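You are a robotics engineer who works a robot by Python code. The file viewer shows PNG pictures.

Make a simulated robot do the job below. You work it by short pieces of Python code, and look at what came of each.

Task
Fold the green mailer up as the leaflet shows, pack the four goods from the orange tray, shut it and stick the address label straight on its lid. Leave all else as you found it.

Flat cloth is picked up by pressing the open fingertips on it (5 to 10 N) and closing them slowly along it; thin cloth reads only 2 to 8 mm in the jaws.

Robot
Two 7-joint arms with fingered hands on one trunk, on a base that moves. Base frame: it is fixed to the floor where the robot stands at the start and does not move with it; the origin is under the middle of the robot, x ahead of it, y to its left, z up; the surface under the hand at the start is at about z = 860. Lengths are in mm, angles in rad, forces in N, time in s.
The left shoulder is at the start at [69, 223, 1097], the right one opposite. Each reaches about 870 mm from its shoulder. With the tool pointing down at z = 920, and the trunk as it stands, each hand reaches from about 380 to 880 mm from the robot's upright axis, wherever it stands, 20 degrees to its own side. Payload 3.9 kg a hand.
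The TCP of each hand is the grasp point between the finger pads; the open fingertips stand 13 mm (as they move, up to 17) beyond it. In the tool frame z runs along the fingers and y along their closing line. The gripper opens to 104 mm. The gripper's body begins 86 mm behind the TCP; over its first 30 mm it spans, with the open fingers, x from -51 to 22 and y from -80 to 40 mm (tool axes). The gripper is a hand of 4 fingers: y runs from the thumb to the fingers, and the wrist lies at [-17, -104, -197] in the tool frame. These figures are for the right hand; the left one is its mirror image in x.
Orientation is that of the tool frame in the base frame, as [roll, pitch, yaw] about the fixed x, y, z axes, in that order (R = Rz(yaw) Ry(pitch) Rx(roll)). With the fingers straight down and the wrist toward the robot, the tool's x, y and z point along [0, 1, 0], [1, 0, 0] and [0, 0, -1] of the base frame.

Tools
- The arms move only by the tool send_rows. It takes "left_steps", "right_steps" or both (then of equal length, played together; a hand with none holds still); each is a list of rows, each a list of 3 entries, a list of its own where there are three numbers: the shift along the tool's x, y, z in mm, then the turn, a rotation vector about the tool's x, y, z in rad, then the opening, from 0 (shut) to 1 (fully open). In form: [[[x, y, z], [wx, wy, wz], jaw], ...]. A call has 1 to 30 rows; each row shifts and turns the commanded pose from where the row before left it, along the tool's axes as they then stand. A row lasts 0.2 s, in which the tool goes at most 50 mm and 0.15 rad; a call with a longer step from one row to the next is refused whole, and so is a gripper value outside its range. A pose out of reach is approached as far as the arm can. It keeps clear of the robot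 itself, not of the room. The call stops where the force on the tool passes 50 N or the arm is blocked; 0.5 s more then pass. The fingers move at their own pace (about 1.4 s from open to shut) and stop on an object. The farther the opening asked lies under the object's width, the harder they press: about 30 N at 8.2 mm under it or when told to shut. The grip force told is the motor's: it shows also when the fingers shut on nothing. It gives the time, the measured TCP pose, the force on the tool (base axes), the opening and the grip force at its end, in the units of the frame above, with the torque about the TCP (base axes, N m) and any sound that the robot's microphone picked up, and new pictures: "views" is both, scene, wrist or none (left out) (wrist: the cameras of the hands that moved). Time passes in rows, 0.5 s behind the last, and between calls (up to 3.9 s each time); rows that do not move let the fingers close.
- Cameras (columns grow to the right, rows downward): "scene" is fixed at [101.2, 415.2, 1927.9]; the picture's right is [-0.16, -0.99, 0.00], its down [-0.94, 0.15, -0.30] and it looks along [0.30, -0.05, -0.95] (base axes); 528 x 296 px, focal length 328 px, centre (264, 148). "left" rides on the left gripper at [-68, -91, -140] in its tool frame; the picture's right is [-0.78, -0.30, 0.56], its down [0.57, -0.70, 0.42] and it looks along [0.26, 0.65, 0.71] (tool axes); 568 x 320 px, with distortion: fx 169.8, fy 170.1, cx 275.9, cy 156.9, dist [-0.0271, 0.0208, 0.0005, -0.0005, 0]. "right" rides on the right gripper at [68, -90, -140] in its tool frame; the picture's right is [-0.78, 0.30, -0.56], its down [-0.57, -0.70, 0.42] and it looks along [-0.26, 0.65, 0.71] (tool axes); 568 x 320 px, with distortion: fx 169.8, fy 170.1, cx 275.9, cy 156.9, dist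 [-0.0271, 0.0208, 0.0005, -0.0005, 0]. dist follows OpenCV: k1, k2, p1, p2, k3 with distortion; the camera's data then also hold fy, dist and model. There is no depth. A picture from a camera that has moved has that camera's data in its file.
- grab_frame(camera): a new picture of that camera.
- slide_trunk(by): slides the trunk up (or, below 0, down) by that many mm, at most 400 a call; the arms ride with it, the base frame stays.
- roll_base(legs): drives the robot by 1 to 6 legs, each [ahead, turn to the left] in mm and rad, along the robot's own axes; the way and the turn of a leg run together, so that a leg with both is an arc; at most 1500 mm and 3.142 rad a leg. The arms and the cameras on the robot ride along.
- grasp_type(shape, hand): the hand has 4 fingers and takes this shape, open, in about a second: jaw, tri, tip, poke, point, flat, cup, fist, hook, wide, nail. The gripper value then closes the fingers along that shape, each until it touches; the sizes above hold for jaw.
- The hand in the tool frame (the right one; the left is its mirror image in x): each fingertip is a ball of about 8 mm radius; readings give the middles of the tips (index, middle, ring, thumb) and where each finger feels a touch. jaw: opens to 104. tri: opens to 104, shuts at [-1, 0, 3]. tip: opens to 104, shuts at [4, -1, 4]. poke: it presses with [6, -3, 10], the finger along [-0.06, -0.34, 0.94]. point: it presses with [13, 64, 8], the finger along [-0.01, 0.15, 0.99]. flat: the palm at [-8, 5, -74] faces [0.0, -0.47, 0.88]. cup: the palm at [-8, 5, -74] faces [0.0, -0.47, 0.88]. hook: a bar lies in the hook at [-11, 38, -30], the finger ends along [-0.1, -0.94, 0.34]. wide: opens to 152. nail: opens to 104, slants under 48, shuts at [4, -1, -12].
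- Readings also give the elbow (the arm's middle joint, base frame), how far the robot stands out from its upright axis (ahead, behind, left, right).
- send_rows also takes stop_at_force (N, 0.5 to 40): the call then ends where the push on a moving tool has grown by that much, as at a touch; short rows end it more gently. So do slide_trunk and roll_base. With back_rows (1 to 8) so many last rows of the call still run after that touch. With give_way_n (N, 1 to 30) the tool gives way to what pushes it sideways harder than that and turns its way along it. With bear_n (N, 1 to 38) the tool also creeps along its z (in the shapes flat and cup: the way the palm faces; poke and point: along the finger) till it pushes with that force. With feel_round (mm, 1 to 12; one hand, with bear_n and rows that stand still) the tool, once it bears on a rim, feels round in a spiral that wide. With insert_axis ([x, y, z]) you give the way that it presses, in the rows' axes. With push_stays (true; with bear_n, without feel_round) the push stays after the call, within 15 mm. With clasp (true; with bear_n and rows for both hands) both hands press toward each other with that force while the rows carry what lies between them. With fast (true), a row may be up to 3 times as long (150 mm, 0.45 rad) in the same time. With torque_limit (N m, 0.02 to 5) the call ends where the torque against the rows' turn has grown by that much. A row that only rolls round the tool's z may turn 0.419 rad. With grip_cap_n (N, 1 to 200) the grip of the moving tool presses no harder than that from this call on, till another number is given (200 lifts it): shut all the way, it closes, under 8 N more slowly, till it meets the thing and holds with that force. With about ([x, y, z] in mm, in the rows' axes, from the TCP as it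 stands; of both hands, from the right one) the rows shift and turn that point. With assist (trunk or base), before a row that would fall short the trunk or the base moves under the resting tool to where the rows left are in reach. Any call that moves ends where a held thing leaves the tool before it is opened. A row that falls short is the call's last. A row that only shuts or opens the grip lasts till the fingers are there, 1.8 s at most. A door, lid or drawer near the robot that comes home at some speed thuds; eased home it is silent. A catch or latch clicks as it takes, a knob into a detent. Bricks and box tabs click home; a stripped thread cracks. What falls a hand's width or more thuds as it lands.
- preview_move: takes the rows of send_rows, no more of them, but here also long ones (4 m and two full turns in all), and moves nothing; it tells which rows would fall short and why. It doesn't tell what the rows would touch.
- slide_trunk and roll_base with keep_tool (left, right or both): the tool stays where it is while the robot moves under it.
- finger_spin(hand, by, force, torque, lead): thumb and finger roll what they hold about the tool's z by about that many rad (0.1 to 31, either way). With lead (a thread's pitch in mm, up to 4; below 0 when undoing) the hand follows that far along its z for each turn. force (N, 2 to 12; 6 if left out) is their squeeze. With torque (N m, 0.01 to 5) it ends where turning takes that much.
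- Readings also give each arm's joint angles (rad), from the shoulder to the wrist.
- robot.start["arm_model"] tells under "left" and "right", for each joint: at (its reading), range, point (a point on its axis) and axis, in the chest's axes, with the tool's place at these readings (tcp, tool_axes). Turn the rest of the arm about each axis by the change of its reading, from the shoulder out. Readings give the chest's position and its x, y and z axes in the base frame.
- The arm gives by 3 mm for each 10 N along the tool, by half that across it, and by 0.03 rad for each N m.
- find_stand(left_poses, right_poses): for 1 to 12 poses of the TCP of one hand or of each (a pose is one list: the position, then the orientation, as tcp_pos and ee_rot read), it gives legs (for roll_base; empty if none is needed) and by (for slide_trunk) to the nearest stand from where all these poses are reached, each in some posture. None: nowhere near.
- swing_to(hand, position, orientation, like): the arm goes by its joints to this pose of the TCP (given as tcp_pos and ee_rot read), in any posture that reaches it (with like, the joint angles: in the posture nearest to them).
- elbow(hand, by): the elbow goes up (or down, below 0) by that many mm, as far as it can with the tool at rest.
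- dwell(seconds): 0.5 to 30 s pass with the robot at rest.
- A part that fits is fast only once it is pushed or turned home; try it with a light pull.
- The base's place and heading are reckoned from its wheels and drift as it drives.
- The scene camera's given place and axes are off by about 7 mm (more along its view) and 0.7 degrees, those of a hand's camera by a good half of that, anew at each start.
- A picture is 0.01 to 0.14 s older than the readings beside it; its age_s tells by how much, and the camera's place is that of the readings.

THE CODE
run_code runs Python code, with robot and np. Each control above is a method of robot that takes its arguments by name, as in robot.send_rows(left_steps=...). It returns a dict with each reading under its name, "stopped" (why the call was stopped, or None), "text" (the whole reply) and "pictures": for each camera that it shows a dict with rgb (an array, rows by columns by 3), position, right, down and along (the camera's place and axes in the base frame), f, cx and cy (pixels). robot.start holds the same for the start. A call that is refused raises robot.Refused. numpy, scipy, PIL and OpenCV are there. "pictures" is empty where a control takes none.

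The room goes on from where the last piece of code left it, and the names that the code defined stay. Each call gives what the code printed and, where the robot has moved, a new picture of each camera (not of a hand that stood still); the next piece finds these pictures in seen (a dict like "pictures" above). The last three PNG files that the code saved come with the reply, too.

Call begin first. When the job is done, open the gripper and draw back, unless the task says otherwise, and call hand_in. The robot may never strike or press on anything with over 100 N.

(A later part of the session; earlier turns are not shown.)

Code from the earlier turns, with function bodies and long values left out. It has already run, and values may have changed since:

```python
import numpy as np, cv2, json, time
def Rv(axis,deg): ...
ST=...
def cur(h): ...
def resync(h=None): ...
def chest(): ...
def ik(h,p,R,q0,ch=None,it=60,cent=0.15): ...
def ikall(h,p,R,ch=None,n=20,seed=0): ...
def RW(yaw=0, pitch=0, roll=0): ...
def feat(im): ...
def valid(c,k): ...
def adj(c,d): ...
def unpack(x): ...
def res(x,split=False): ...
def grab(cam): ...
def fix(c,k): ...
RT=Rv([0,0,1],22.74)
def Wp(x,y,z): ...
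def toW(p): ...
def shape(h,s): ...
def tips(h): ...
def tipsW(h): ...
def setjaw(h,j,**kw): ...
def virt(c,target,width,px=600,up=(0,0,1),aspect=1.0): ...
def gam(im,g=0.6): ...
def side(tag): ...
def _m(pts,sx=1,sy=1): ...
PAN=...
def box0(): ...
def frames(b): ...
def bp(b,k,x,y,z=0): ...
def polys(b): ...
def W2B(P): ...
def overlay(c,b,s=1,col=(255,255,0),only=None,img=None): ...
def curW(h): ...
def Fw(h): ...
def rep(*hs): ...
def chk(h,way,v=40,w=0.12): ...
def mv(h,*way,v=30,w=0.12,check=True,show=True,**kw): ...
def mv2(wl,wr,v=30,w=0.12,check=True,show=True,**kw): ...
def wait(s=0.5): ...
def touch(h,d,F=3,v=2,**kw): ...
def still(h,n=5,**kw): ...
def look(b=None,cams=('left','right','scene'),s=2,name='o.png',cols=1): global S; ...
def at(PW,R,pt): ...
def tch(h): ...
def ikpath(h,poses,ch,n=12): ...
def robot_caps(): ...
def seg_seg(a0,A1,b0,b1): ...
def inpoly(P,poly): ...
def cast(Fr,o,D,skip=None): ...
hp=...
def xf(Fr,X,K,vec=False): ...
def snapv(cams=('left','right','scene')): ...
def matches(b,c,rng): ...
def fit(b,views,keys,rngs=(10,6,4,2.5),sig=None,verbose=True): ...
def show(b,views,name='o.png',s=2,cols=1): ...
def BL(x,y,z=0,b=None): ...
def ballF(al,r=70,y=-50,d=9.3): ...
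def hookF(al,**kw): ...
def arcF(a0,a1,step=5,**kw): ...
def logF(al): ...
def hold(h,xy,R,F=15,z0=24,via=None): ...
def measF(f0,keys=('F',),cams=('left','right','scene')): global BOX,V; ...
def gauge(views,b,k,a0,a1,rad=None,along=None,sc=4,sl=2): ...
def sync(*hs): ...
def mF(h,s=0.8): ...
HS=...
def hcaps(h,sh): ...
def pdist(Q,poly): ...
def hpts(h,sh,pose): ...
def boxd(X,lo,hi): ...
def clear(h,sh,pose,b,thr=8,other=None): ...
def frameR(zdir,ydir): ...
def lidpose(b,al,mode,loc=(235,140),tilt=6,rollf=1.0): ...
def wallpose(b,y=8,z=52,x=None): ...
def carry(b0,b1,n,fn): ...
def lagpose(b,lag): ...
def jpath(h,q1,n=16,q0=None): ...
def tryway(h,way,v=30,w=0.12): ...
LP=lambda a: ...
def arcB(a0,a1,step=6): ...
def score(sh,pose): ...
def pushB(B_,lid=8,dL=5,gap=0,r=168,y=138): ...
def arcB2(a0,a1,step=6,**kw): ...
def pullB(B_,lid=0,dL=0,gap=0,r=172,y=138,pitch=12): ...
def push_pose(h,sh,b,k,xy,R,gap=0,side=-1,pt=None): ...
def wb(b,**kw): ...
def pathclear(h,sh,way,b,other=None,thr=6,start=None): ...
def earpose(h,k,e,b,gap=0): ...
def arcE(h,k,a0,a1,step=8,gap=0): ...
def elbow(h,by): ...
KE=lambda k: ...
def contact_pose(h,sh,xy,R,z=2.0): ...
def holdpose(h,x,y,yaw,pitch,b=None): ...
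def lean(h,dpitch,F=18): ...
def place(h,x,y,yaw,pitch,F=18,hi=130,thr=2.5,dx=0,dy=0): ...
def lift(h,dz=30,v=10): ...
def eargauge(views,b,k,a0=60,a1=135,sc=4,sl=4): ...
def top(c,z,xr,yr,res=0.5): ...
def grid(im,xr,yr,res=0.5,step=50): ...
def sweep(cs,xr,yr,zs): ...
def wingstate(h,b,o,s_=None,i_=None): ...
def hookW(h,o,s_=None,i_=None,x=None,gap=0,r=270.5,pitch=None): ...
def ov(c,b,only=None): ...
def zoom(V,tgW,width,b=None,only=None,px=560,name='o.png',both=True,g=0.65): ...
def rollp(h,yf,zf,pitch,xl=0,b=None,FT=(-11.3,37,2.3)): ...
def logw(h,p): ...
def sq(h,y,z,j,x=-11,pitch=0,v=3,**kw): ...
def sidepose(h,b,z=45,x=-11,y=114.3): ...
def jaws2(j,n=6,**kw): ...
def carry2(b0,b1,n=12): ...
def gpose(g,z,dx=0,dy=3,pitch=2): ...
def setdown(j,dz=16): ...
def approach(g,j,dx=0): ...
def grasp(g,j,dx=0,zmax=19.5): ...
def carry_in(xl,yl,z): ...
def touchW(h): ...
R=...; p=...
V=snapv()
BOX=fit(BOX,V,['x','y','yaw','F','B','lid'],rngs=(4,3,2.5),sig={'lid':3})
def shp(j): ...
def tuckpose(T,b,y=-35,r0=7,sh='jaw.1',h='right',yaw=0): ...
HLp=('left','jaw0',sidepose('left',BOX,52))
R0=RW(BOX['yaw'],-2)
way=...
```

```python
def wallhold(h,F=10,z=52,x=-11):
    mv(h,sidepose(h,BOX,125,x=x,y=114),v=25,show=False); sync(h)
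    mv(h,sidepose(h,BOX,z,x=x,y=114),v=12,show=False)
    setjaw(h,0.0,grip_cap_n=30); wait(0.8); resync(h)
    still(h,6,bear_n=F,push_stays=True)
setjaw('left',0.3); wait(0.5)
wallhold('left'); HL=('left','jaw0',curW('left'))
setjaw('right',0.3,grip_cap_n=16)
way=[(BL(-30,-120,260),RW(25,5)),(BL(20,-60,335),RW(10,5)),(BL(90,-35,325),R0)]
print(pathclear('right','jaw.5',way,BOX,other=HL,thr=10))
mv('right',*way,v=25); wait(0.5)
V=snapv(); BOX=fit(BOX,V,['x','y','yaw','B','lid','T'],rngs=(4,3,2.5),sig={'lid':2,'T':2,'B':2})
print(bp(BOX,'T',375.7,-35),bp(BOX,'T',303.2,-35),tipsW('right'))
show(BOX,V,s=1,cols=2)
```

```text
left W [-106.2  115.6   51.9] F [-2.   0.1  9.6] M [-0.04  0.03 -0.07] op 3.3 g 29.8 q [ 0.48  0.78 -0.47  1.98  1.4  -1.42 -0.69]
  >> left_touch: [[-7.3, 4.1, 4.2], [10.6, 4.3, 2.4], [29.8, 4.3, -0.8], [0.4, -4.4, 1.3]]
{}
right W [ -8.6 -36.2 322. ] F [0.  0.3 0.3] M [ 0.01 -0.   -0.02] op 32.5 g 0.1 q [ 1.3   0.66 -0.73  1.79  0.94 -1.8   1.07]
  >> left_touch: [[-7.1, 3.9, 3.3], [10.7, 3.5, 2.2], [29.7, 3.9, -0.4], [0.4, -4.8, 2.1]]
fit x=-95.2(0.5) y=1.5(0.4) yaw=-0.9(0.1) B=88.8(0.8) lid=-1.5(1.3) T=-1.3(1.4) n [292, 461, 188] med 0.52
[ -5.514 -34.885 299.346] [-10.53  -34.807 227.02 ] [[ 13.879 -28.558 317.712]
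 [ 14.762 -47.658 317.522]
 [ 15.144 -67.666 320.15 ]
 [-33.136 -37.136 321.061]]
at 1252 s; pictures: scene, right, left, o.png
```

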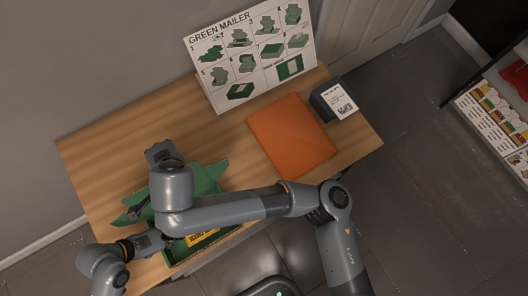

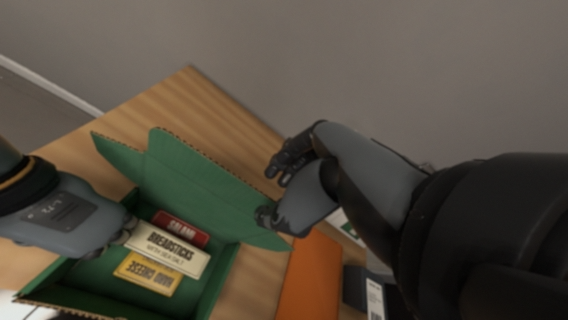

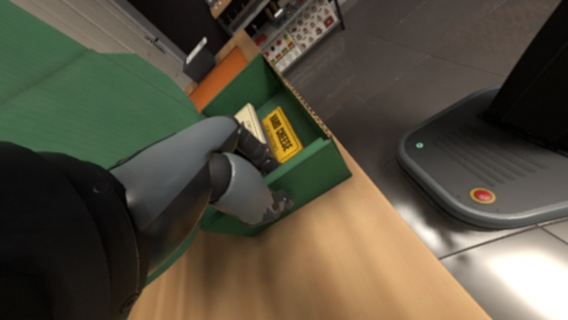

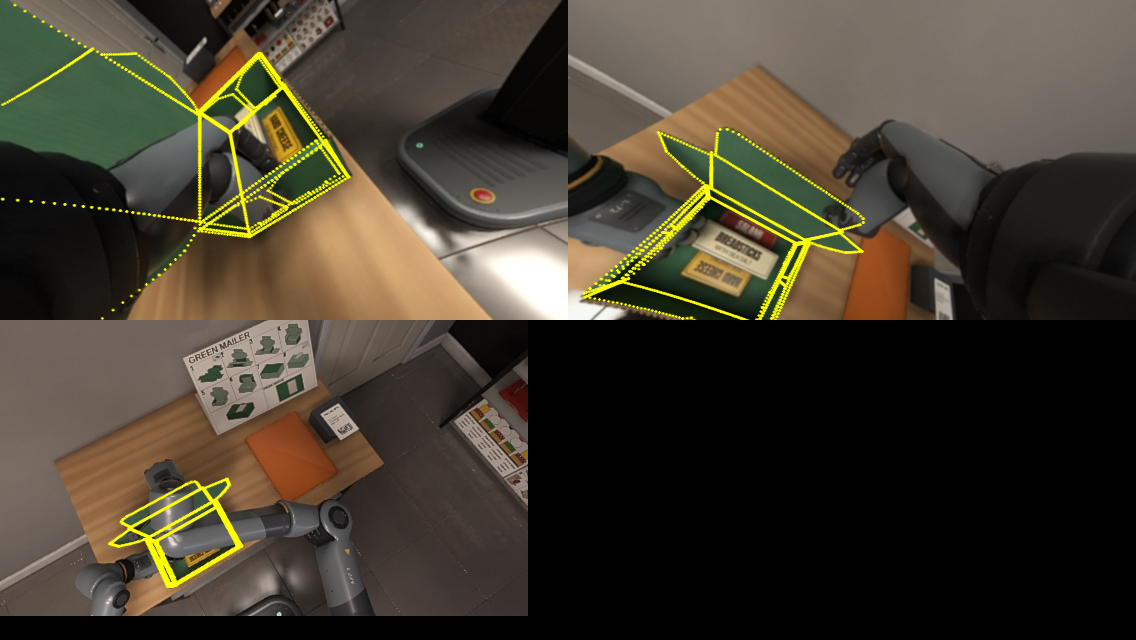

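```python
BOX.update(B=88.3,lid=-1.0,T=-0.5)
R0=RW(BOX['yaw'],0)
c=bp(BOX,'T',310,-35)
mv('right',(c+[3,0,50],R0),(c+[1,0,6],R0),v=8); logw('right','deep')
setjaw('right',0.1); wait(0.8); logw('right','narrow'); print(tips('right'))
for T_ in (0,10,20,30):
    ps,bb,pit,nm=tuckpose(T_,BOX); mv('right',ps,v=6,w=0.04,show=False,check=False); logw('right',T_); print('   M',(np.array(ST['last']['right_wrist_torque'])@RT).round(2))
V=snapv(); b=fit(wb(BOX,T=25),V,['x','y','yaw','B','lid','T'],rngs=(6,4,3,2.5),sig={'lid':5,'T':10,'B':2})
show(b,V,s=1,cols=2)
```

```text
right W [ -7.9 -34.9 240.1] F [-0.2  0.8  0. ] M [ 0.01 -0.01 -0.03] op 32.5 g 0.1 q [ 1.16  0.7  -0.84  1.89  0.8  -1.67  1.14]
  >> left_touch: [[-6.7, 3.9, 4.2], [11.1, 4.8, 2.5], [30.1, 4.2, -0.3], [0.4, -5.5, 1.8]]
deep F [-0.2  0.8  0. ] other [-1.1  0.2  9.2] None None 32.5
narrow F [-0.3  0.3 -0.9] other [-1.1  1.   9.5] None None 8.7
[[  8.   13.1   3.8]
 [-11.1  13.5   3.6]
 [-29.9  14.6   1.7]
 [  0.  -13.6   2.8]]
0 F [-0.5  1.2  0.5] other [-2.1  0.4 10.2] None [[11.6, 21.0, -55.8], None, None, [0.3, -7.2, 6.1]] 8.6
   M [ 0.02  0.06 -0.01]
10 F [-0.8  0.6 -0.1] other [-1.9  1.2 10.4] None [[11.7, 22.3, -56.1], None, None, [0.0, -7.3, 5.4]] 12.0
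   M [ 0.01  0.19 -0.04]
20 F [-1.7  0.2  3.7] other [-0.6  0.   9.9] None [[10.3, 21.3, -55.8], None, [-33.0, 22.0, -56.0], [0.3, -7.5, 5.2]] 11.6
   M [0.03 0.22 0.01]
30 F [-1.3 -1.1  1.2] other [-0.1  0.3 10.9] None [[11.4, 22.6, -56.2], None, [-33.3, 21.7, -56.2], [0.7, -6.7, 4.6]] 9.0
   M [-0.01  0.25  0.03]
fit x=-96.5(0.5) y=1.7(0.4) yaw=-0.6(0.2) B=88.2(1.2) lid=-0.0(1.9) T=26.9(1.2) n [312, 50, 286] med 0.36
at 1265 s; pictures: scene, right, o.png
```

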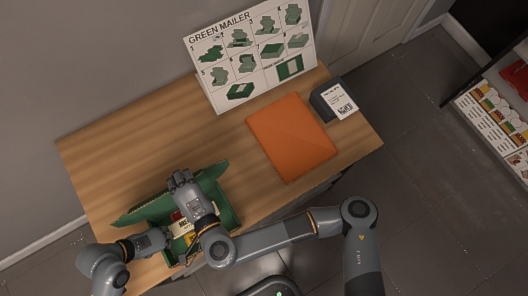

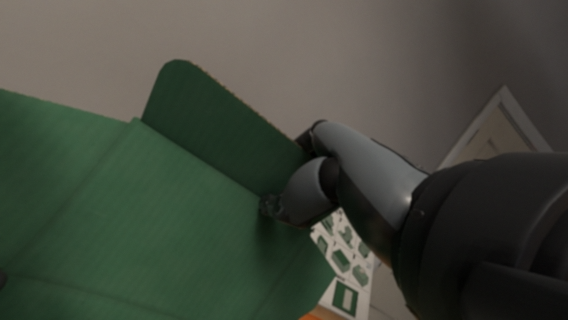

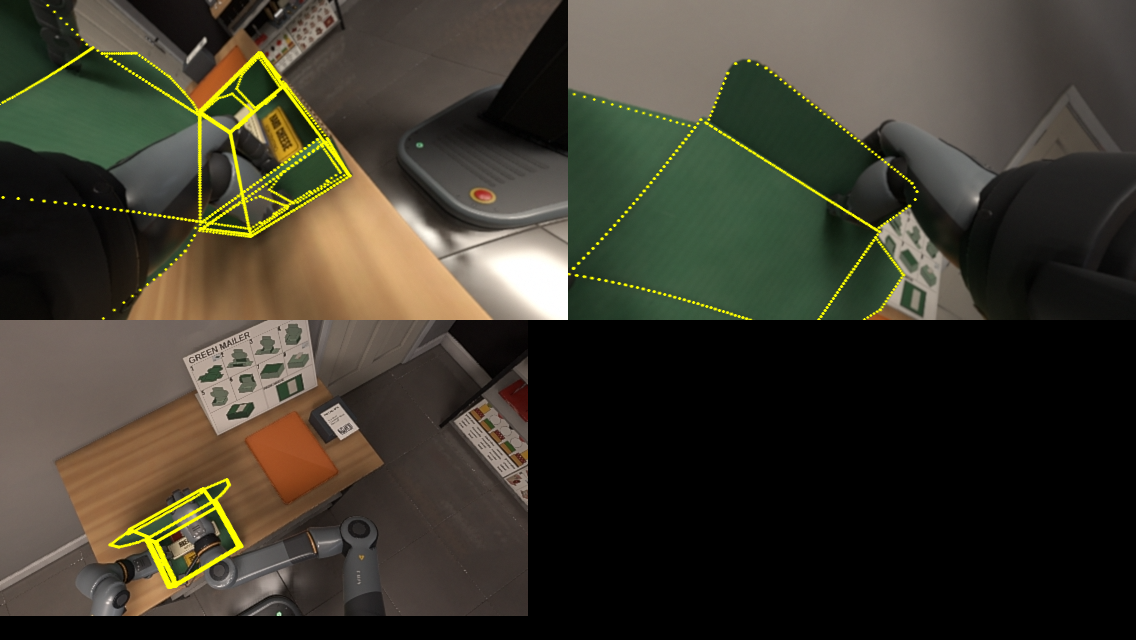

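```python
for T_ in (40,50,58,66):
    ps,bb,pit,nm=tuckpose(T_,BOX,r0=7+max(0,T_-40)*0.1); mv('right',ps,v=6,w=0.04,show=False,check=True); logw('right',T_); print('   M',(np.array(ST['last']['right_wrist_torque'])@RT).round(2),pit)
    if np.linalg.norm(Fw('right'))>8: break
rep('right')
V=snapv(); b=fit(wb(b,T=62),V,['x','y','yaw','B','lid','T'],rngs=(6,4,3,2.5),sig={'lid':5,'T':10,'B':2})
show(b,V,s=1,cols=2)
```

```text
40 F [-1.4  0.1  2.7] other [-0.3  0.5  9.4] None [[11.1, 22.2, -56.5], None, [-32.8, 21.5, -56.2], [0.6, -9.3, 7.5]] 10.1
   M [-0.    0.28 -0.02] 58.8
50 F [-2.4 -0.4  2.9] other [-1.  -0.4  9.9] None [[11.6, 21.8, -53.9], None, [-32.6, 22.3, -53.8], [2.9, -16.5, 12.0]] 10.1
   M [ 0.    0.26 -0.02] 68.80000000000001
58 F [-1.9 -0.5  2.6] other [-0.4  0.5  9.9] None [[11.2, 21.8, -52.6], None, [-32.8, 21.5, -52.6], [3.3, -16.5, 13.1]] 9.4
   M [ 0.01  0.28 -0.01] 76.80000000000001
66 F [-1.7  0.2  2.5] other [ 1.3 -0.7 10. ] None [[11.1, 22.9, -51.3], None, [-33.2, 21.6, -51.1], [4.5, -16.5, 13.6]] 9.4
   M [0.01 0.26 0.03] 85.30000000000001
right W [-24.8 -35.1 235.4] F [-1.7  0.2  2.5] M [0.01 0.26 0.03] op 9.4 g 0.7 q [ 0.82  0.79 -1.35  1.81 -1.21 -1.42  2.01]
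  >> left_touch: [[-7.2, 3.6, 4.1], [11.3, 3.8, 2.3], [29.9, 4.4, -1.8], [0.1, -4.7, 2.0]]
  >> right_touch: [[11.1, 22.9, -51.3], -, [-33.2, 21.6, -51.1], [4.5, -16.5, 13.6]]
fit x=-96.6(0.6) y=1.6(0.4) yaw=-0.7(0.2) B=87.9(1.4) lid=-0.4(2.1) T=65.2(1.2) n [257, 74, 336] med 0.31
at 1271 s; pictures: scene, right, o.png
```

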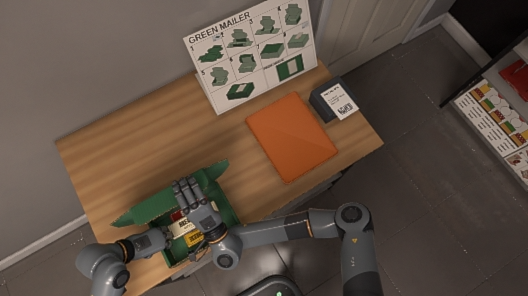

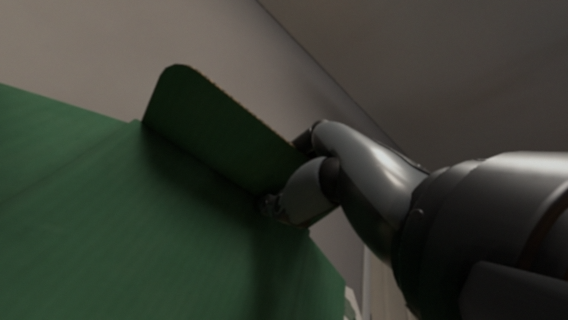

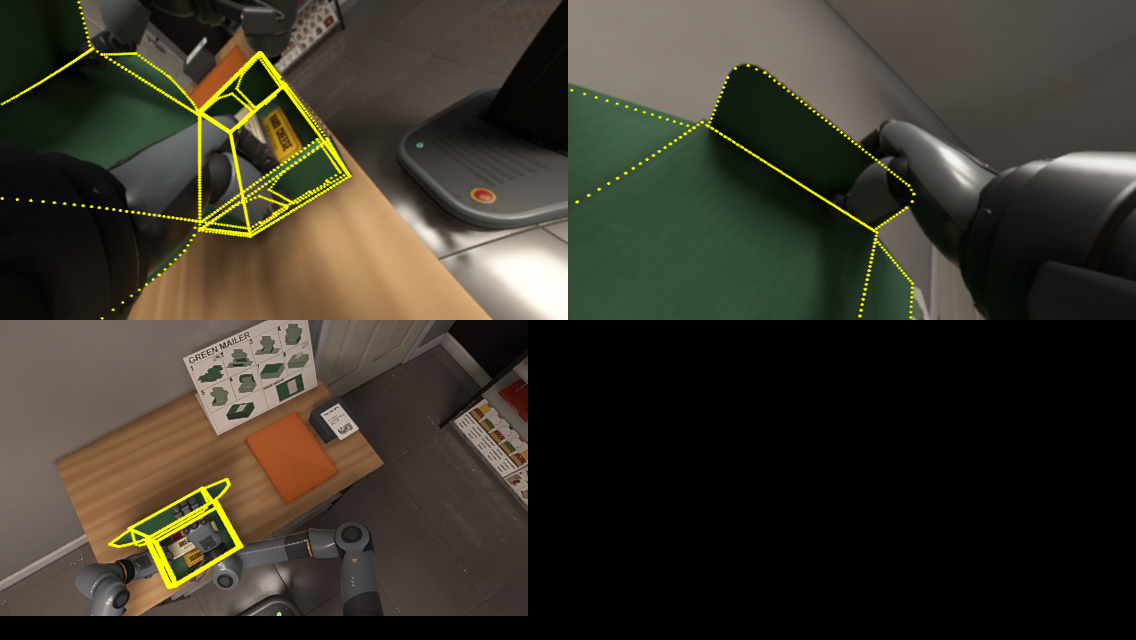

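```python
BOX.update(x=-96.5,y=1.6,yaw=-0.7,B=88.1,lid=-0.6)
for T_ in (55,42,30):
    ps,bb,pit,nm=tuckpose(T_,BOX,r0=10); mv('right',ps,v=6,w=0.05,show=False,check=False); logw('right',T_)
setjaw('right',0.16); wait(0.6)
V=snapv(); b=fit(wb(BOX,T=39),V,['lid','T'],rngs=(6,4,3,2.5),sig={'lid':5,'T':10})
def tippose(T,b,r=57,rel=0,y=-35,off=0):
    bb=wb(b,T=T); Rk,t=frames(bb)['T']; P0=Rk@np.array([303.2+r,y,off])+t
    return at(P0,RW(b['yaw'],b['B']+b['lid']+T-90+rel),(0,0,3))
ps=tippose(b['T'],b,rel=8); print(ps[0])
mv('right',ps,v=5,w=0.04); logw('right','out')
V=snapv(); b=fit(b,V,['lid','T'],rngs=(6,4,3,2.5),sig={'lid':5,'T':10})
show(b,V,s=1,cols=2)
```

```text
55 F [-1.4 -0.3  2.7] other [-1.7  1.  11. ] None [[10.8, 22.7, -52.0], None, [-32.3, 22.0, -51.7], [-0.2, -6.3, 5.9]] 9.1
42 F [-0.4  0.2  0.2] other [-0.6  0.9 10.5] None [[11.0, 21.3, -52.5], None, None, [-0.3, -5.5, 5.9]] 9.1
right W [-16.8 -35.3 241.9] F [ 0.3 -0.6  0.6] M [-0.01  0.    0.06] op 10.0 g 0.0 q [ 0.86  0.84 -1.17  2.12 -0.48 -1.35  1.59]
  stopped: stopped in row 5 (right hand): the held thing left the tool; the commanded pose is now the measured one
  >> left_touch: [[-7.8, 3.9, 3.8], [10.8, 4.2, 2.8], [30.3, 3.1, -0.7], [0.3, -5.3, 1.5]]
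30 F [ 0.3 -0.6  0.6] other [-1.6  0.5 10.6] stopped in row 5 (right hand): the held thing left the tool; the commanded pose is now the measured one None 10.0
fit lid=-1.1(0.3) T=38.5(1.2) n [306, 106, 335] med 0.41
[-45.138 -34.03  275.513]
right W [-44.1 -32.3 273.8] F [-0.3 -0.5  0. ] M [-0.01  0.   -0.01] op 15.2 g 0.1 q [ 0.92  0.84 -1.07  2.27 -0.17 -1.5   1.42]
  >> left_touch: [[-6.7, 4.0, 3.6], [10.5, 3.9, 2.7], [29.9, 3.7, -1.5], [-0.1, -5.1, 2.1]]
out F [-0.3 -0.5  0. ] other [-1.7  0.7 10.5] None None 15.2
fit lid=-1.1(0.3) T=37.9(0.7) n [333, 121, 319] med 0.41
at 1278 s; pictures: scene, right, o.png
```

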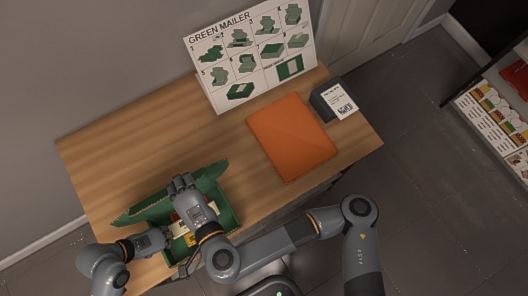

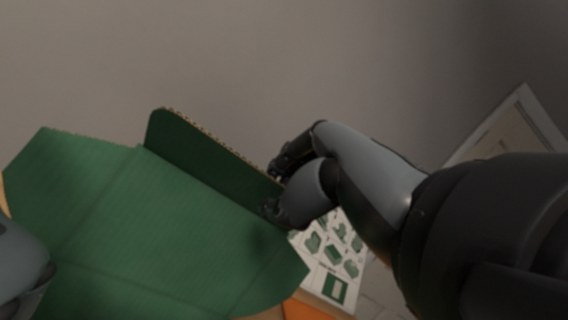

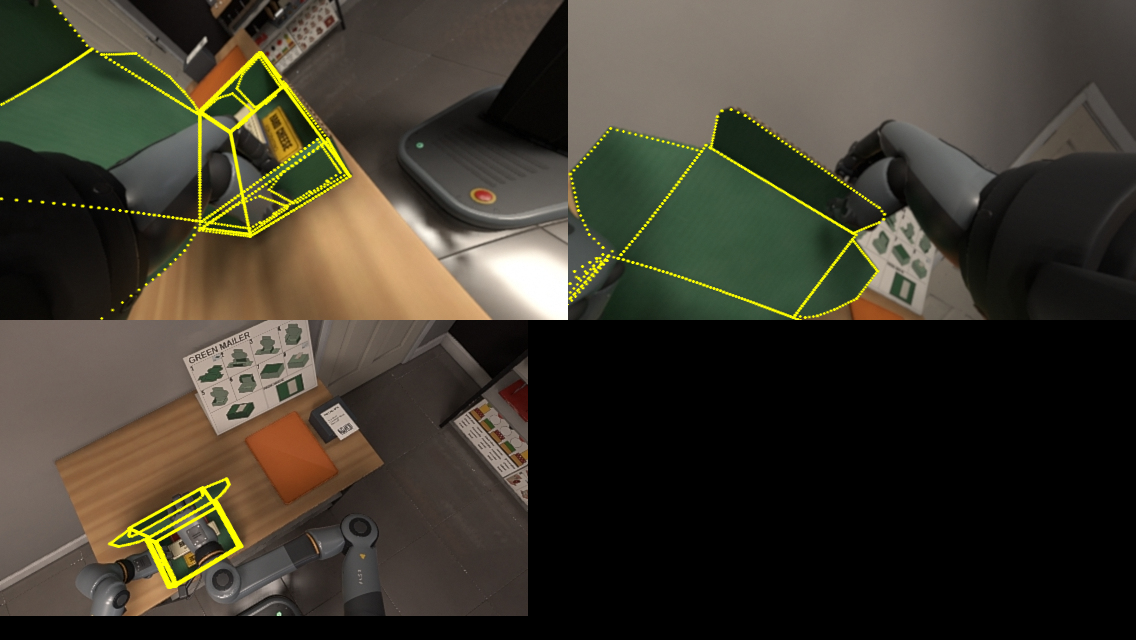

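```python
BOX.update(lid=-0.8,T=b['T'])
setjaw('right',0.0,grip_cap_n=20); wait(0.8); logw('right','pinch')
Ts=[45,55,65,75,85,93,100]
way=[tippose(T_,BOX,r=56,rel=np.interp(T_,[38,100],[8,-8])) for T_ in Ts]
print(tryway('right',way),clear('right','jaw0',way[-1],wb(BOX,T=100),15,HL))
for T_,ps in zip(Ts,way):
    mv('right',ps,v=5,w=0.04,show=False,check=False); logw('right',T_)
    if np.linalg.norm(Fw('right'))>10 or ST['last']['stopped']: break
V=snapv(); b=fit(wb(BOX,T=T_),V,['x','y','yaw','lid','T'],rngs=(6,4,3,2.5),sig={'lid':5,'T':10})
show(b,V,s=1,cols=2)
```

```text
pinch F [0.1 1.5 0. ] other [-2.2 -0.1 10.1] None [[7.4, 2.5, 4.4], [-10.3, 1.5, 3.7], [-31.1, 3.8, -0.1], [-0.9, -1.5, 3.9]] 0.0
ok {'T': (-4.8, 'mid3')}
45 F [0.5 0.5 1.7] other [-1.5  0.4 10.4] None [[6.6, 2.1, 4.5], [-10.2, 2.0, 2.8], [-30.3, 3.6, 0.7], [-1.0, -1.7, 4.0]] 0.0
55 F [-1.2  0.1  2.9] other [-1.2 -0.6 10.2] None [[7.3, 2.1, 3.0], [-11.4, 1.4, 3.4], [-30.0, 3.1, -0.3], [-1.3, -1.4, 4.4]] 0.0
65 F [-1.6 -0.8  4.3] other [0.5 0.8 9.9] None [[7.1, 2.2, 4.3], [-10.8, 2.2, 3.0], [-29.3, 3.0, -0.9], [0.0, 0.0, 2.9]] 0.0
75 F [-1.4 -1.4  4.9] other [-0.1  0.5 10.3] None [[7.1, 2.4, 3.9], [-11.1, 2.3, 3.5], [-30.1, 1.5, 0.2], [0.4, -1.3, 3.5]] 0.0
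85 F [-1.  -1.4  5.9] other [-1.8  1.1  9.4] None [[6.6, 2.1, 3.8], [-10.1, 1.6, 2.8], [-29.3, 2.2, -0.6], [-0.2, -1.3, 3.1]] 0.0
93 F [-0.4 -1.6  5.6] other [-0.3 -0.3  9.6] None [[6.7, 1.6, 4.5], [-11.5, 1.6, 3.7], [-29.4, 2.3, -0.2], [0.2, -1.6, 1.8]] 0.0
100 F [-1.5  1.2  4.6] other [ 0.1 -0.2  9.3] None [[6.6, 1.7, 5.9], [-11.5, 1.8, 4.5], [-29.6, 2.6, 1.0], [-0.4, -1.1, 1.7]] 0.0
fit x=-97.7(0.5) y=0.9(0.4) yaw=-0.6(0.2) lid=0.7(0.4) T=97.8(0.3) n [345, 105, 303] med 0.34
at 1288 s; pictures: scene, right, o.png
```

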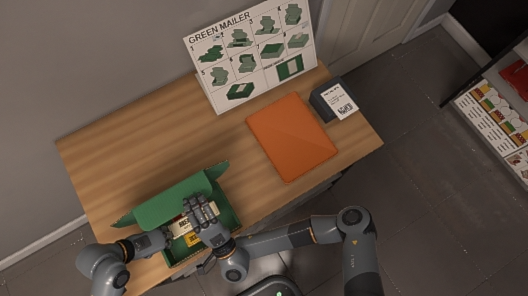

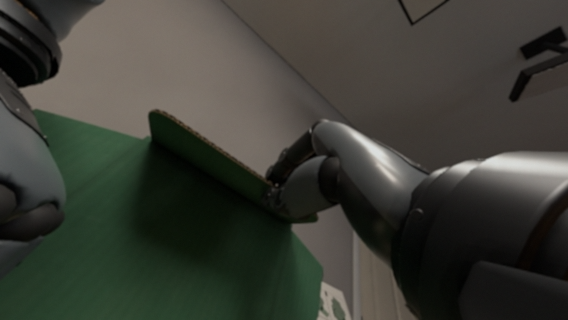

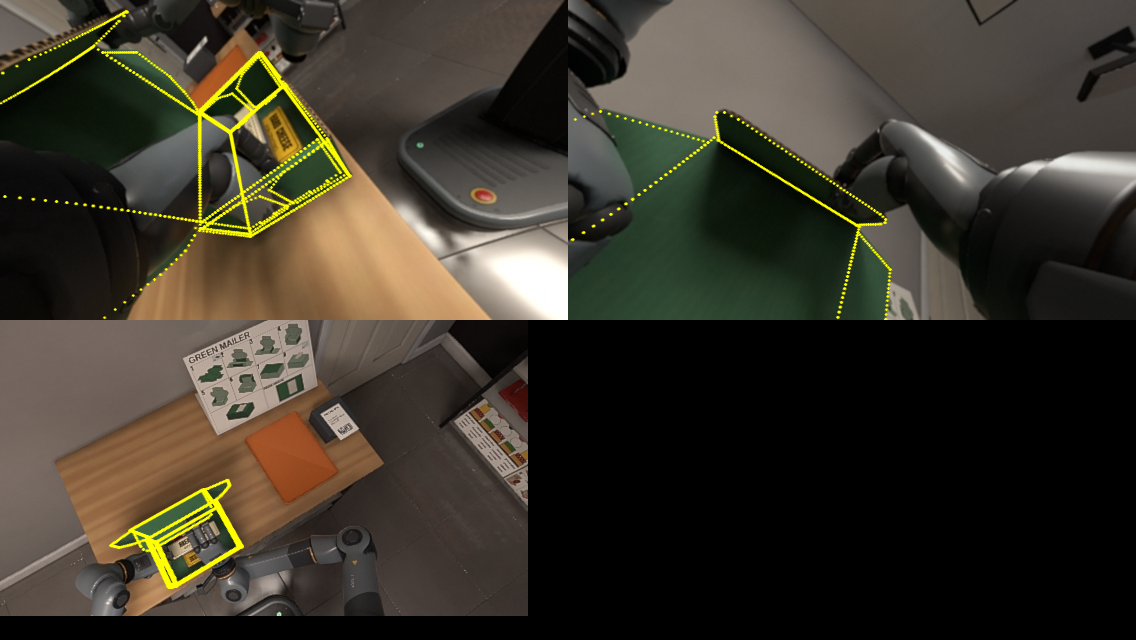

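```python
mv('right',tippose(104,BOX,r=56,rel=-11),v=3,w=0.04,show=False); logw('right',104)
mv('right',*[tippose(T_,BOX,r=56,rel=np.interp(T_,[38,100],[8,-8])) for T_ in (95,85,75,66)],v=5,w=0.04,show=False,check=False); logw('right',66)
setjaw('right',0.25,grip_cap_n=30); wait(0.6); resync('right')
mv('right',tippose(66,BOX,r=105,rel=-5),v=8,show=False); 
V=snapv(); b=fit(wb(BOX,T=66),V,['x','y','yaw','lid','T'],rngs=(6,4,3,2.5),sig={'lid':5,'T':10})
rep('right'); show(b,V,s=1,cols=2)
```

```text
104 F [-0.4 -0.8  5.5] other [-0.6  0.8  8.9] None [[7.3, 2.2, 4.2], [-11.1, 2.4, 3.9], [-29.9, 1.9, 0.9], [-0.4, -1.2, 2.1]] 0.0
66 F [ 0.4 -2.  -0.3] other [-1.2  2.9 10.6] None [[7.1, 2.2, 3.7], [-11.0, 1.3, 3.2], [-30.0, 0.4, 0.3], [0.2, -1.2, 2.6]] 0.0
fit x=-97.4(0.5) y=0.3(0.4) yaw=-0.8(0.2) lid=-0.2(0.4) T=67.7(0.6) n [342, 112, 319] med 0.33
right W [-108.9  -34.2  275.9] F [ 0.2 -0.7  0.7] M [ 0.01 -0.   -0.02] op 24.6 g 0.1 q [ 0.81  0.87 -1.23  2.39 -0.64 -1.57  1.52]
  >> left_touch: [[-6.9, 4.2, 3.1], [11.1, 3.2, 3.3], [30.0, 4.7, 0.3], [0.3, -4.4, 1.9]]
at 1296 s; pictures: scene, right, o.png
```

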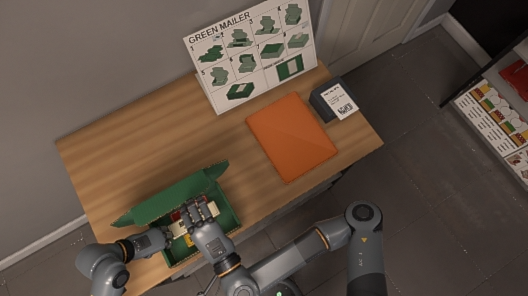

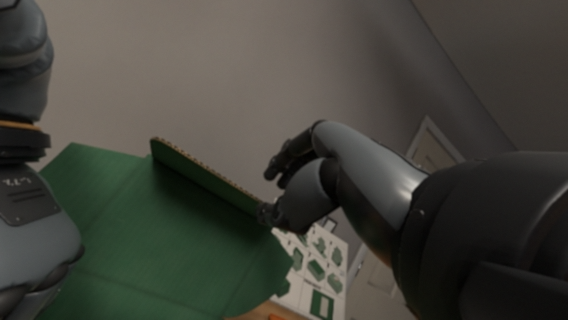

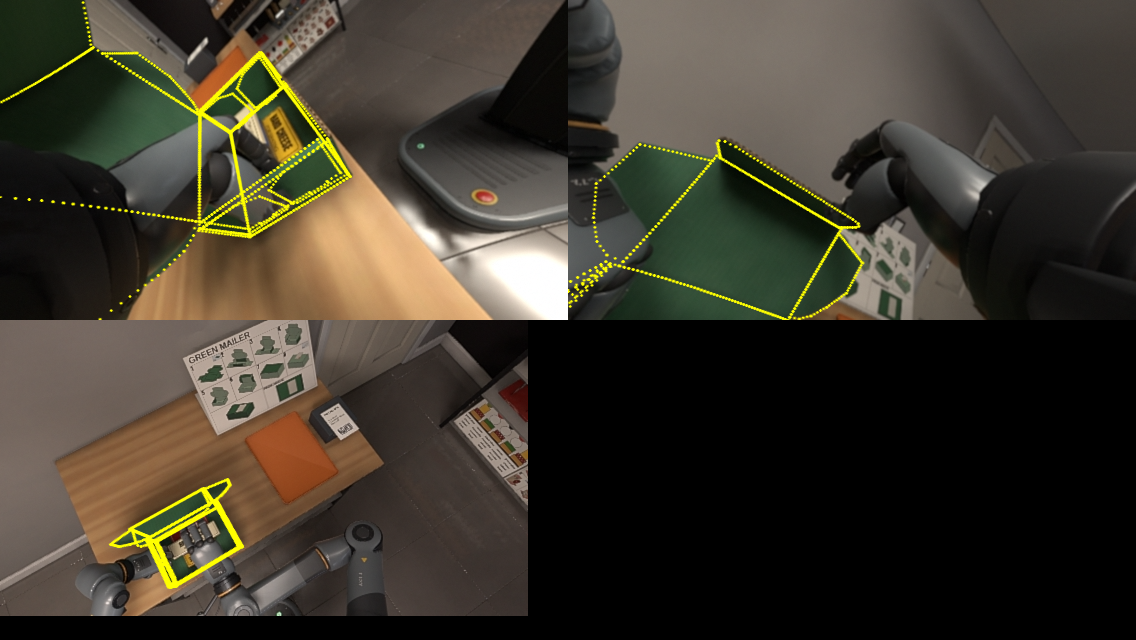

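```python
BOX=wb(b,B=88.1,lid=-0.4)
def toppose(h,side,x,yaw,pitch,z=81.5,y=113.8):
    """shut jaw, thumb nail on the top of the side wall; side=+1 left wall"""
    s=1 if h=='left' else -1
    R=RW(BOX['yaw']+yaw,pitch)
    return at(BL(x,side*y,z),R,np.array([3*(-s),-8,12.3]))
def dustpose(h,d,yaw,pitch,b,roll=0,a=59,r=53,gap=0):
    s=1 if h=='left' else -1; k='dL' if s>0 else 'dR'; bb=wb(b,**{k:d})
    return push_pose(h,'point',bb,k,(154.2+a,s*(107+r)),RW(b['yaw']-s*yaw,pitch,s*roll),gap),bb
res_=[]
for hy,hp_ in ((-35,20),(-50,20),(-65,20)):
    H_=('left','jaw0',toppose('left',-1,-45,hy,hp_))
    print(hy,hp_,H_[2][0].round(),clear('left','jaw0',H_[2],BOX,6),[ (o[0].round(2),round(o[1],2)) for o in ikall('left',Wp(*H_[2][0]),H_[2][1],n=8)][:2])
H_=('left','jaw0',toppose('left',-1,-45,-50,20))
for d in (0,45,90,135):
  for yaw in (55,70,85):
    for pitch in (25,45):
        ps,bb=dustpose('right',d,yaw,pitch,BOX)
        nm,X,rr=hpts('right','point',ps); Rk,t=frames(bb)['dR']; dd=pdist((X-t)@Rk,PAN['dR'][3])-rr-1.5
        q,e,ea,mg=ik('right',Wp(*ps[0]),ps[1],[0.5,0.8,-0.3,1.9,1.6,-1.5,-0.8])
        m=np.array([not n.startswith('idx') for n in nm])
        print(d,yaw,pitch,nm[dd.argmin()],'rest %.0f'%dd[m].min(),{k:v for k,v in clear('right','point',ps,bb,10,H_).items() if k!='dR'},'ik %.0f %.2f'%(e,mg))
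```

```text
-35 20 [-140. -112.   96.] {'oR': (4.9, 'th3'), 'sR': (2.2, 'th3'), 'iR': (2.2, 'th3')} [(array([ 1.47,  0.72, -1.46,  2.03, -2.64,  1.  , -1.7 ]), np.float64(0.22))]
-50 20 [-140. -114.   96.] {'oR': (4.7, 'th3'), 'sR': (2.2, 'th3'), 'iR': (2.2, 'th3')} [(array([ 1.3 ,  0.83, -1.66,  2.13,  0.13, -0.72,  1.48]), np.float64(0.39)), (array([ 1.34,  0.82, -1.37,  1.98, -2.49,  0.7 , -2.11]), np.float64(0.37))]
-65 20 [-140. -115.   96.] {'oR': (4.4, 'th3'), 'sR': (2.2, 'th3'), 'iR': (2.2, 'th3')} [(array([ 1.66,  0.83, -1.73,  1.85, -2.22,  0.23, -2.28]), np.float64(0.65)), (array([ 0.42,  0.31, -0.76,  2.09,  0.58, -1.1 ,  0.02]), np.float64(0.43))]
0 55 25 idx1 rest 6 {} ik 0 0.69
0 55 45 idx1 rest 10 {} ik 0 0.80
0 70 25 idx1 rest 12 {} ik 0 0.70
0 70 45 idx2 rest 15 {} ik 0 0.64
0 85 25 idx1 rest 16 {} ik 0 0.48
0 85 45 idx2 rest 19 {} ik 0 0.37
45 55 25 idx3 rest 19 {} ik 0 0.46
45 55 45 idx3 rest 22 {} ik 0 0.57
45 70 25 idx3 rest 23 {} ik 0 0.73
45 70 45 idx3 rest 26 {} ik 0 0.68
45 85 25 idx3 rest 28 {} ik 0 0.53
45 85 45 idx3 rest 30 {} ik 0 0.43
90 55 25 idx3 rest 33 {'hand': (11.1, 'th3', 'mid1')} ik 0 0.34
90 55 45 idx3 rest 35 {'hand': (6.6, 'th3', 'mid1')} ik 0 0.44
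90 70 25 idx3 rest 37 {'hand': (18.3, 'idx3', 'rng1')} ik 0 0.58
90 70 45 idx3 rest 39 {'hand': (17.3, 'th3', 'mid1')} ik 0 0.71
90 85 25 idx3 rest 39 {'hand': (18.3, 'idx3', 'rng1')} ik 0 0.60
90 85 45 idx3 rest 41 {'hand': (18.3, 'idx3', 'rng1')} ik 0 0.51
135 55 25 idx3 rest 33 {'hand': (-6.0, 'th2', 'mid1')} ik 0 0.33
135 55 45 idx3 rest 34 {'hand': (-4.4, 'th3', 'rng1')} ik 0 0.43
135 70 25 idx3 rest 22 {'hand': (9.3, 'th2', 'mid1')} ik 0 0.56
135 70 45 idx3 rest 24 {'hand': (6.8, 'th3', 'rng1')} ik 0 0.69
135 85 25 idx3 rest 8 {'lid': (7.6, 'rng1'), 'hand': (20.7, 'th3', 'rng1')} ik 0 0.65
135 85 45 idx3 rest 10 {'hand': (17.9, 'th3', 'rng1')} ik 0 0.58
at 1296 s; pictures: none, as the robot has not moved
```

```python
way=[(BL(-50,-80,270),RW(10,25)),(BL(-30,-200,230),RW(45,20)),(BL(40,-270,170),RW(80,30))]
print(pathclear('right','jaw.5',way,BOX,other=HL,thr=10),tryway('right',way))
mv('right',*way,v=25)
shape('right','point'); print(tips('right'))
resync('left'); setjaw('left',0.3); wait(0.6); resync('left'); p,R=curW('left'); mv('left',(p+[0,0,85],R),v=15); setjaw('left',0.0,grip_cap_n=30); wait(0.5)
V=snapv(); BOX=fit(BOX,V,['x','y','yaw','lid','T'],rngs=(4,3,2.5),sig={'lid':3,'T':5})
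hp=toppose('left',-1,-50,-62,20)
way=[(BL(-45,40,135),RW(-70,12)),(hp[0]+[0,0,25],hp[1])]
print(pathclear('left','jaw0',way,BOX,other=('right','point',curW('right')),thr=10),tryway('left',way+[hp]))
```

```text
{} right hand would fall short: row 5, 6, 7, 8, 9, 10, 11, 12, 13, 14, 15, 16, 17, 18 (row 5: the arm would meet the robot's body; short by 6.0 mm and 0.052 rad; another pos
Traceback (most recent call last):
  File "code183", line 3, in <module>
    mv('right',*way,v=25)
    ~~^^^^^^^^^^^^^^^^^^^
RuntimeError: right hand would fall short: row 5, 6, 7, 8, 9, 10, 11, 12, 13, 14, 15, 16, 17, 18 (row 5: the arm would meet the robot's body; short by 6.0 mm and 0.052 rad; another posture of the arm reaches the last pose; with assist the robot looks for a place from which the rows are in reach)
at 1296 s; pictures: scene
```

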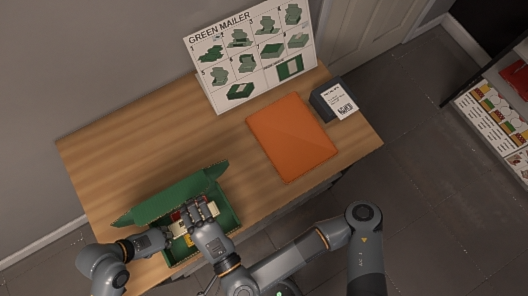

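```python
cands=[[(BL(-15,-70,260),RW(20,25)),(BL(-15,-130,220),RW(50,12)),(BL(20,-230,190),RW(78,20)),(BL(40,-270,170),RW(80,30))],
[(BL(-12,-40,260),RW(10,20)),(BL(-12,-80,220),RW(40,8)),(BL(0,-180,190),RW(70,10)),(BL(40,-270,170),RW(80,30))]]
for way in cands: print(pathclear('right','jaw.2',way,BOX,other=HL,thr=10),tryway('right',way))
```

```text
{'T': (-0.5, 'mid2', [-114.0, -105.0, 236.0])} ok
{'T': (-11.0, 'mid1', [-108.0, -101.0, 214.0])} ok
at 1296 s; pictures: scene
```

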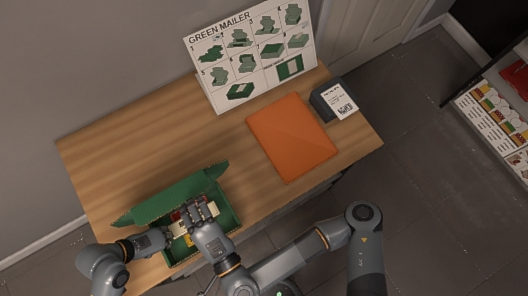

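```python
way=[(BL(-15,-70,275),RW(20,25)),(BL(-15,-150,262),RW(50,12)),(BL(20,-240,200),RW(78,20)),(BL(40,-270,170),RW(80,30))]
pc=pathclear('right','jaw.2',way,BOX,other=HL,thr=8); print(pc,tryway('right',way)); assert not pc
mv('right',*way,v=25)
shape('right','point'); print(tips('right'))
resync('left'); setjaw('left',0.3); wait(0.6); resync('left'); p,R=curW('left'); mv('left',(p+[0,0,85],R),v=15); setjaw('left',0.0,grip_cap_n=30); wait(0.5)
V=snapv(); BOX=fit(BOX,V,['x','y','yaw','lid','T'],rngs=(4,3,2.5),sig={'lid':3,'T':5})
hp=toppose('left',-1,-50,-62,20)
way=[(BL(-45,40,135),RW(-70,12)),(hp[0]+[0,0,25],hp[1])]
print(pathclear('left','jaw0',way,BOX,other=('right','point',curW('right')),thr=10),tryway('left',way+[hp]))
```

```text
{} ok
right W [ -63.1 -271.5  174. ] F [ 0.1 -0.4 -0.6] M [0.01 0.04 0.  ] op 24.6 g 0.1 q [ 0.49  0.68  0.24  1.55  1.8  -1.75 -1.  ]
  >> left_touch: [[-7.2, 4.2, 4.5], [10.7, 3.6, 3.1], [30.1, 3.1, 0.0], [-0.2, -4.7, 1.8]]
[[ 12.6  63.8   0.1]
 [-11.6  -8.1 -53.1]
 [-29.6  -9.8 -55.9]
 [ 19.4  32.2 -28. ]]
left W [-104.8  116.4  130.6] F [-0.3  0.3  0.3] M [0.   0.05 0.03] op 32.2 g 0.0 q [ 0.59  0.82 -0.37  2.03  1.51 -1.53 -0.57]
fit x=-94.6(0.5) y=1.6(0.4) yaw=-0.7(0.2) lid=0.6(0.4) T=67.0(0.5) n [385, 559, 411] med 0.52
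{} ok
at 1308 s; pictures: scene, right, left
```

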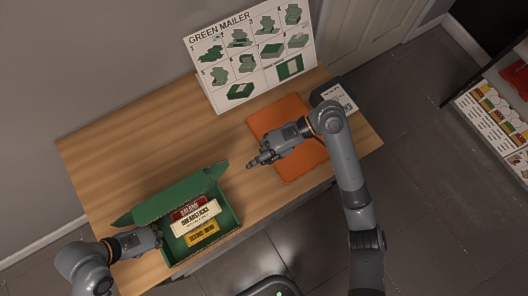

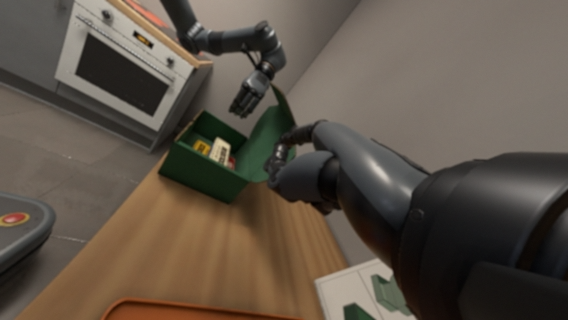

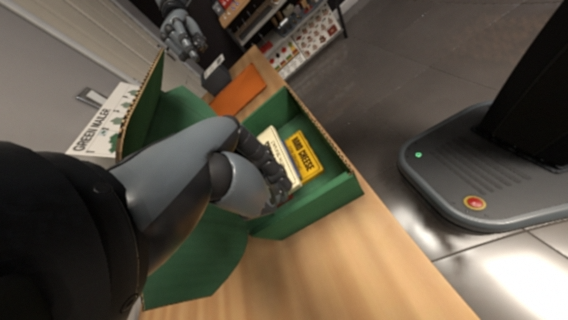

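```python
mv('left',*way,v=25); sync('left')
mv('left',(hp[0]+[0,0,8],hp[1]),v=6,show=False)
r=mv('left',(hp[0]-[0,0,8],hp[1]),v=1.2,stop_at_force=3,check=False)
def toL(P,b=None):
    b=b or BOX; return Rv([0,0,1],-b['yaw'])@(np.array(P,float)-[b['x'],b['y'],0])
print([None if t_ is None else toL(t_).round(1) for t_ in touchW('left')],[toL(t_).round(1) for t_ in tipsW('left')])
V=snapv(); vs=zoom(V,BL(-50,-114,85),120,BOX,['oR','sR','iR'])
```

```text
left W [-140.9 -111.5  120.6] F [-0.1  0.1  0.1] M [-0.02 -0.01  0.01] op 0.1 g 30.5 q [ 0.51  0.4  -0.81  2.14  0.55 -1.1   0.2 ]
left W [-142.7 -115.2   91.9] F [-0.1  0.1  0.5] M [ 0.04 -0.03 -0.02] op 0.1 g 30.0 q [ 0.46  0.39 -0.85  2.11  0.5  -1.03  0.19]
  stopped: stopped in row 13 (left hand): the force on the tool changed by as much as was asked; the commanded pose now lies on the row's line, as far along as the tool got
[] [array([ -49.9, -125.8,   91.2]), array([ -34.8, -116.1,   90. ]), array([ -18.3, -107. ,   93.2]), array([ -45.9, -116.7,   91. ])]
at 1315 s; pictures: scene, left, o.png
```

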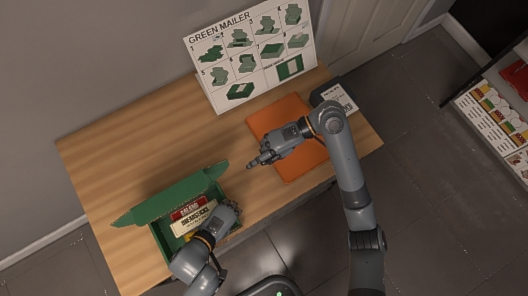

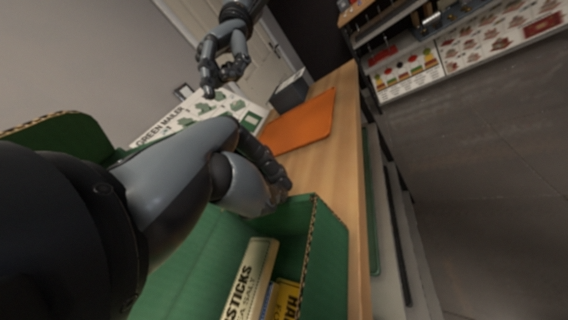

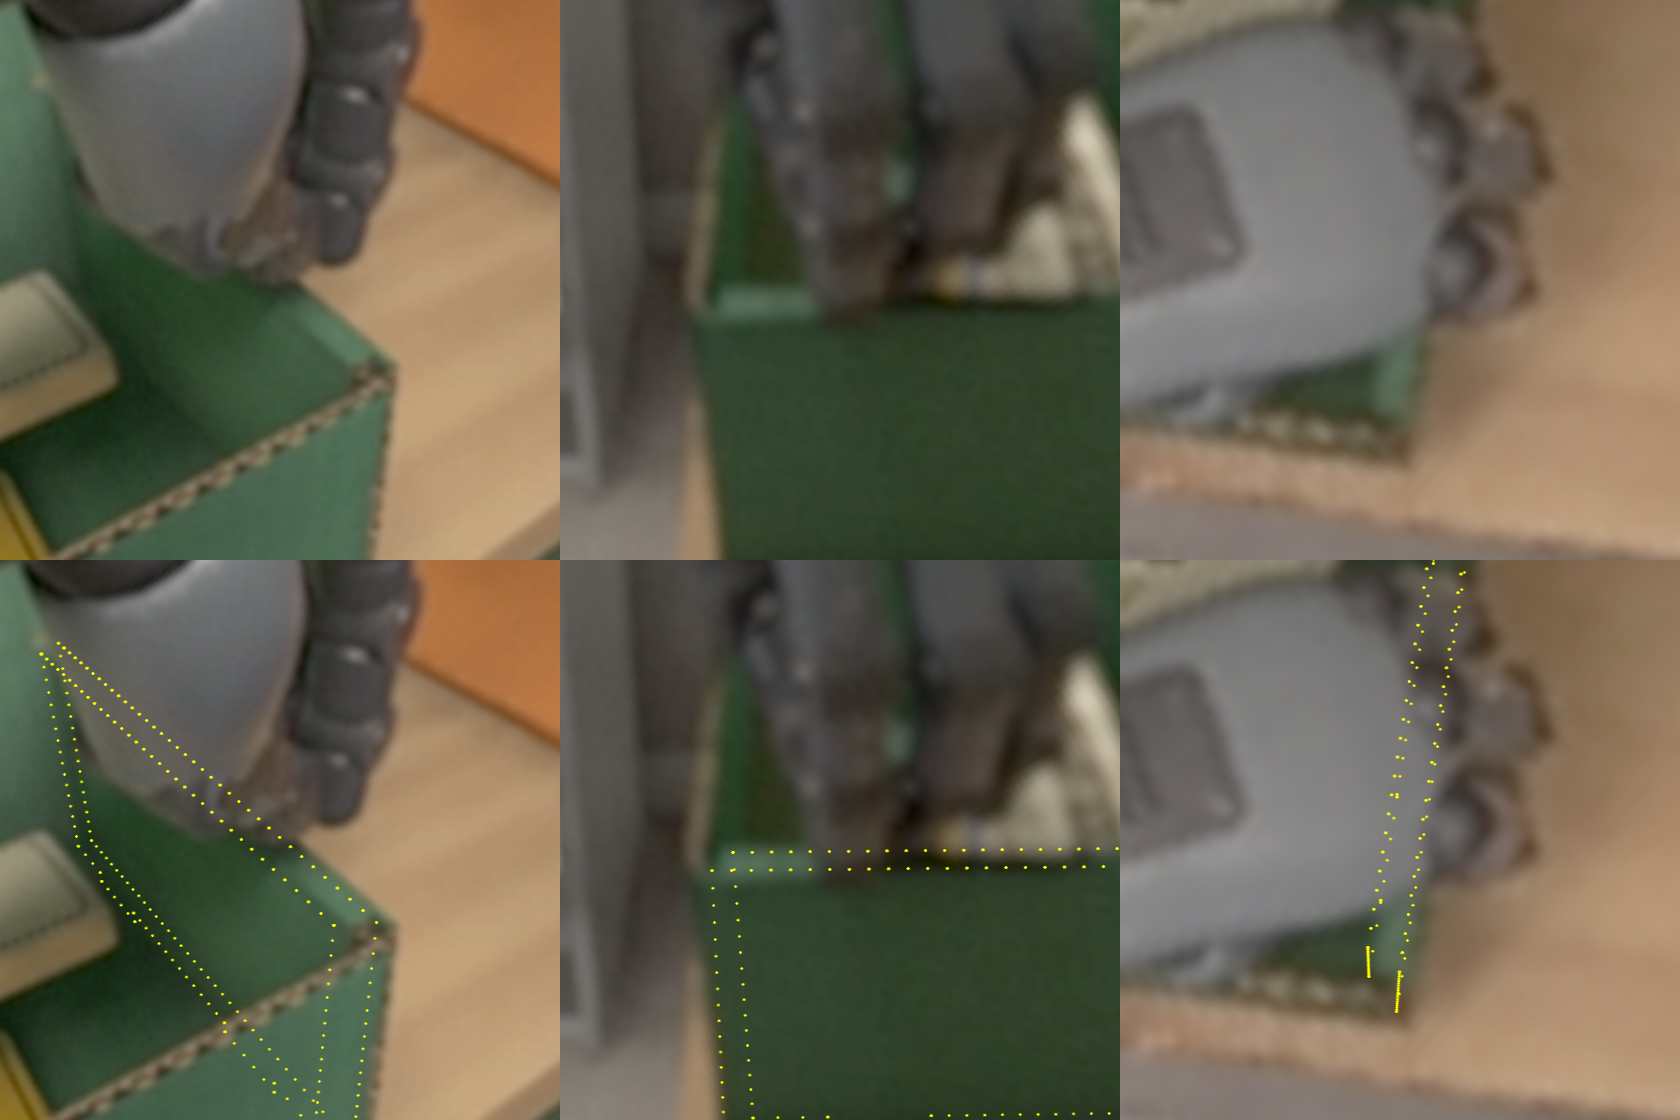

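```python
def pressdown(h,F=18):
    resync(h); R=cur(h)[1]
    still(h,6,bear_n=F,push_stays=True,insert_axis=[float(v) for v in R.T@[0,0,-1]])
pressdown('left'); HL=('left','jaw0',curW('left'))
V=snapv(); BOX=fit(BOX,V,['x','y','yaw','lid','dR'],rngs=(4,3,2.5),sig={'lid':2,'dR':2})
def dustp(h,d,b=None,gap=0,r=53,a=59):
    b=b or BOX
    return dustpose(h,d,np.interp(d,[0,45,135],[90,84,82]),np.interp(d,[0,45,135],[45,42,40]),b,gap=gap,r=r,a=a)
p0=dustp('right',0,gap=8)[0]
way=[(p0[0]+[4,-45,0],p0[1]),p0]
print(pathclear('right','point',way,BOX,other=HL,thr=6),tryway('right',way+[dustp('right',d)[0] for d in range(0,136,15)]))
for d in (0,30,60,90,120,135):
    ps,bb=dustp('right',d); print(d,ps[0].round(),clear('right','point',ps,bb,12,HL))
```

```text
left W [-141.2 -115.6   91.2] F [ 0.2  0.  17.3] M [ 0.07 -0.24  0.02] op 0.1 g 29.4 q [ 0.45  0.39 -0.85  2.11  0.49 -1.    0.18]
  >> left_touch: [-, [10.9, 0.3, 6.1], -, -]
fit x=-98.1(0.5) y=-0.1(0.6) yaw=-0.4(0.3) lid=-0.5(0.4) dR=-0.5(2.4) n [95, 385, 322] med 0.27
{} right hand would fall short: row 4 (row 4: the arm is stretched; short by 8.0 mm and 0.017 rad; another posture of the arm reaches the last pose; with assist the robot lo
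0 [   6. -207.   92.] {'dR': (0.0, 'idx2')}
30 [ -26. -207.   95.] {'dR': (0.0, 'idx3')}
60 [ -51. -192.   97.] {'dR': (0.0, 'idx3')}
90 [ -64. -167.   98.] {'dR': (0.0, 'idx3'), 'hand': (19.8, 'idx3', 'rng1')}
120 [ -62. -140.   99.] {'dR': (-0.0, 'idx3'), 'hand': (14.8, 'th3', 'rng1')}
135 [ -56. -128.   99.] {'dR': (-0.0, 'idx3'), 'hand': (16.6, 'th3', 'rng1')}
at 1316 s; pictures: scene
```

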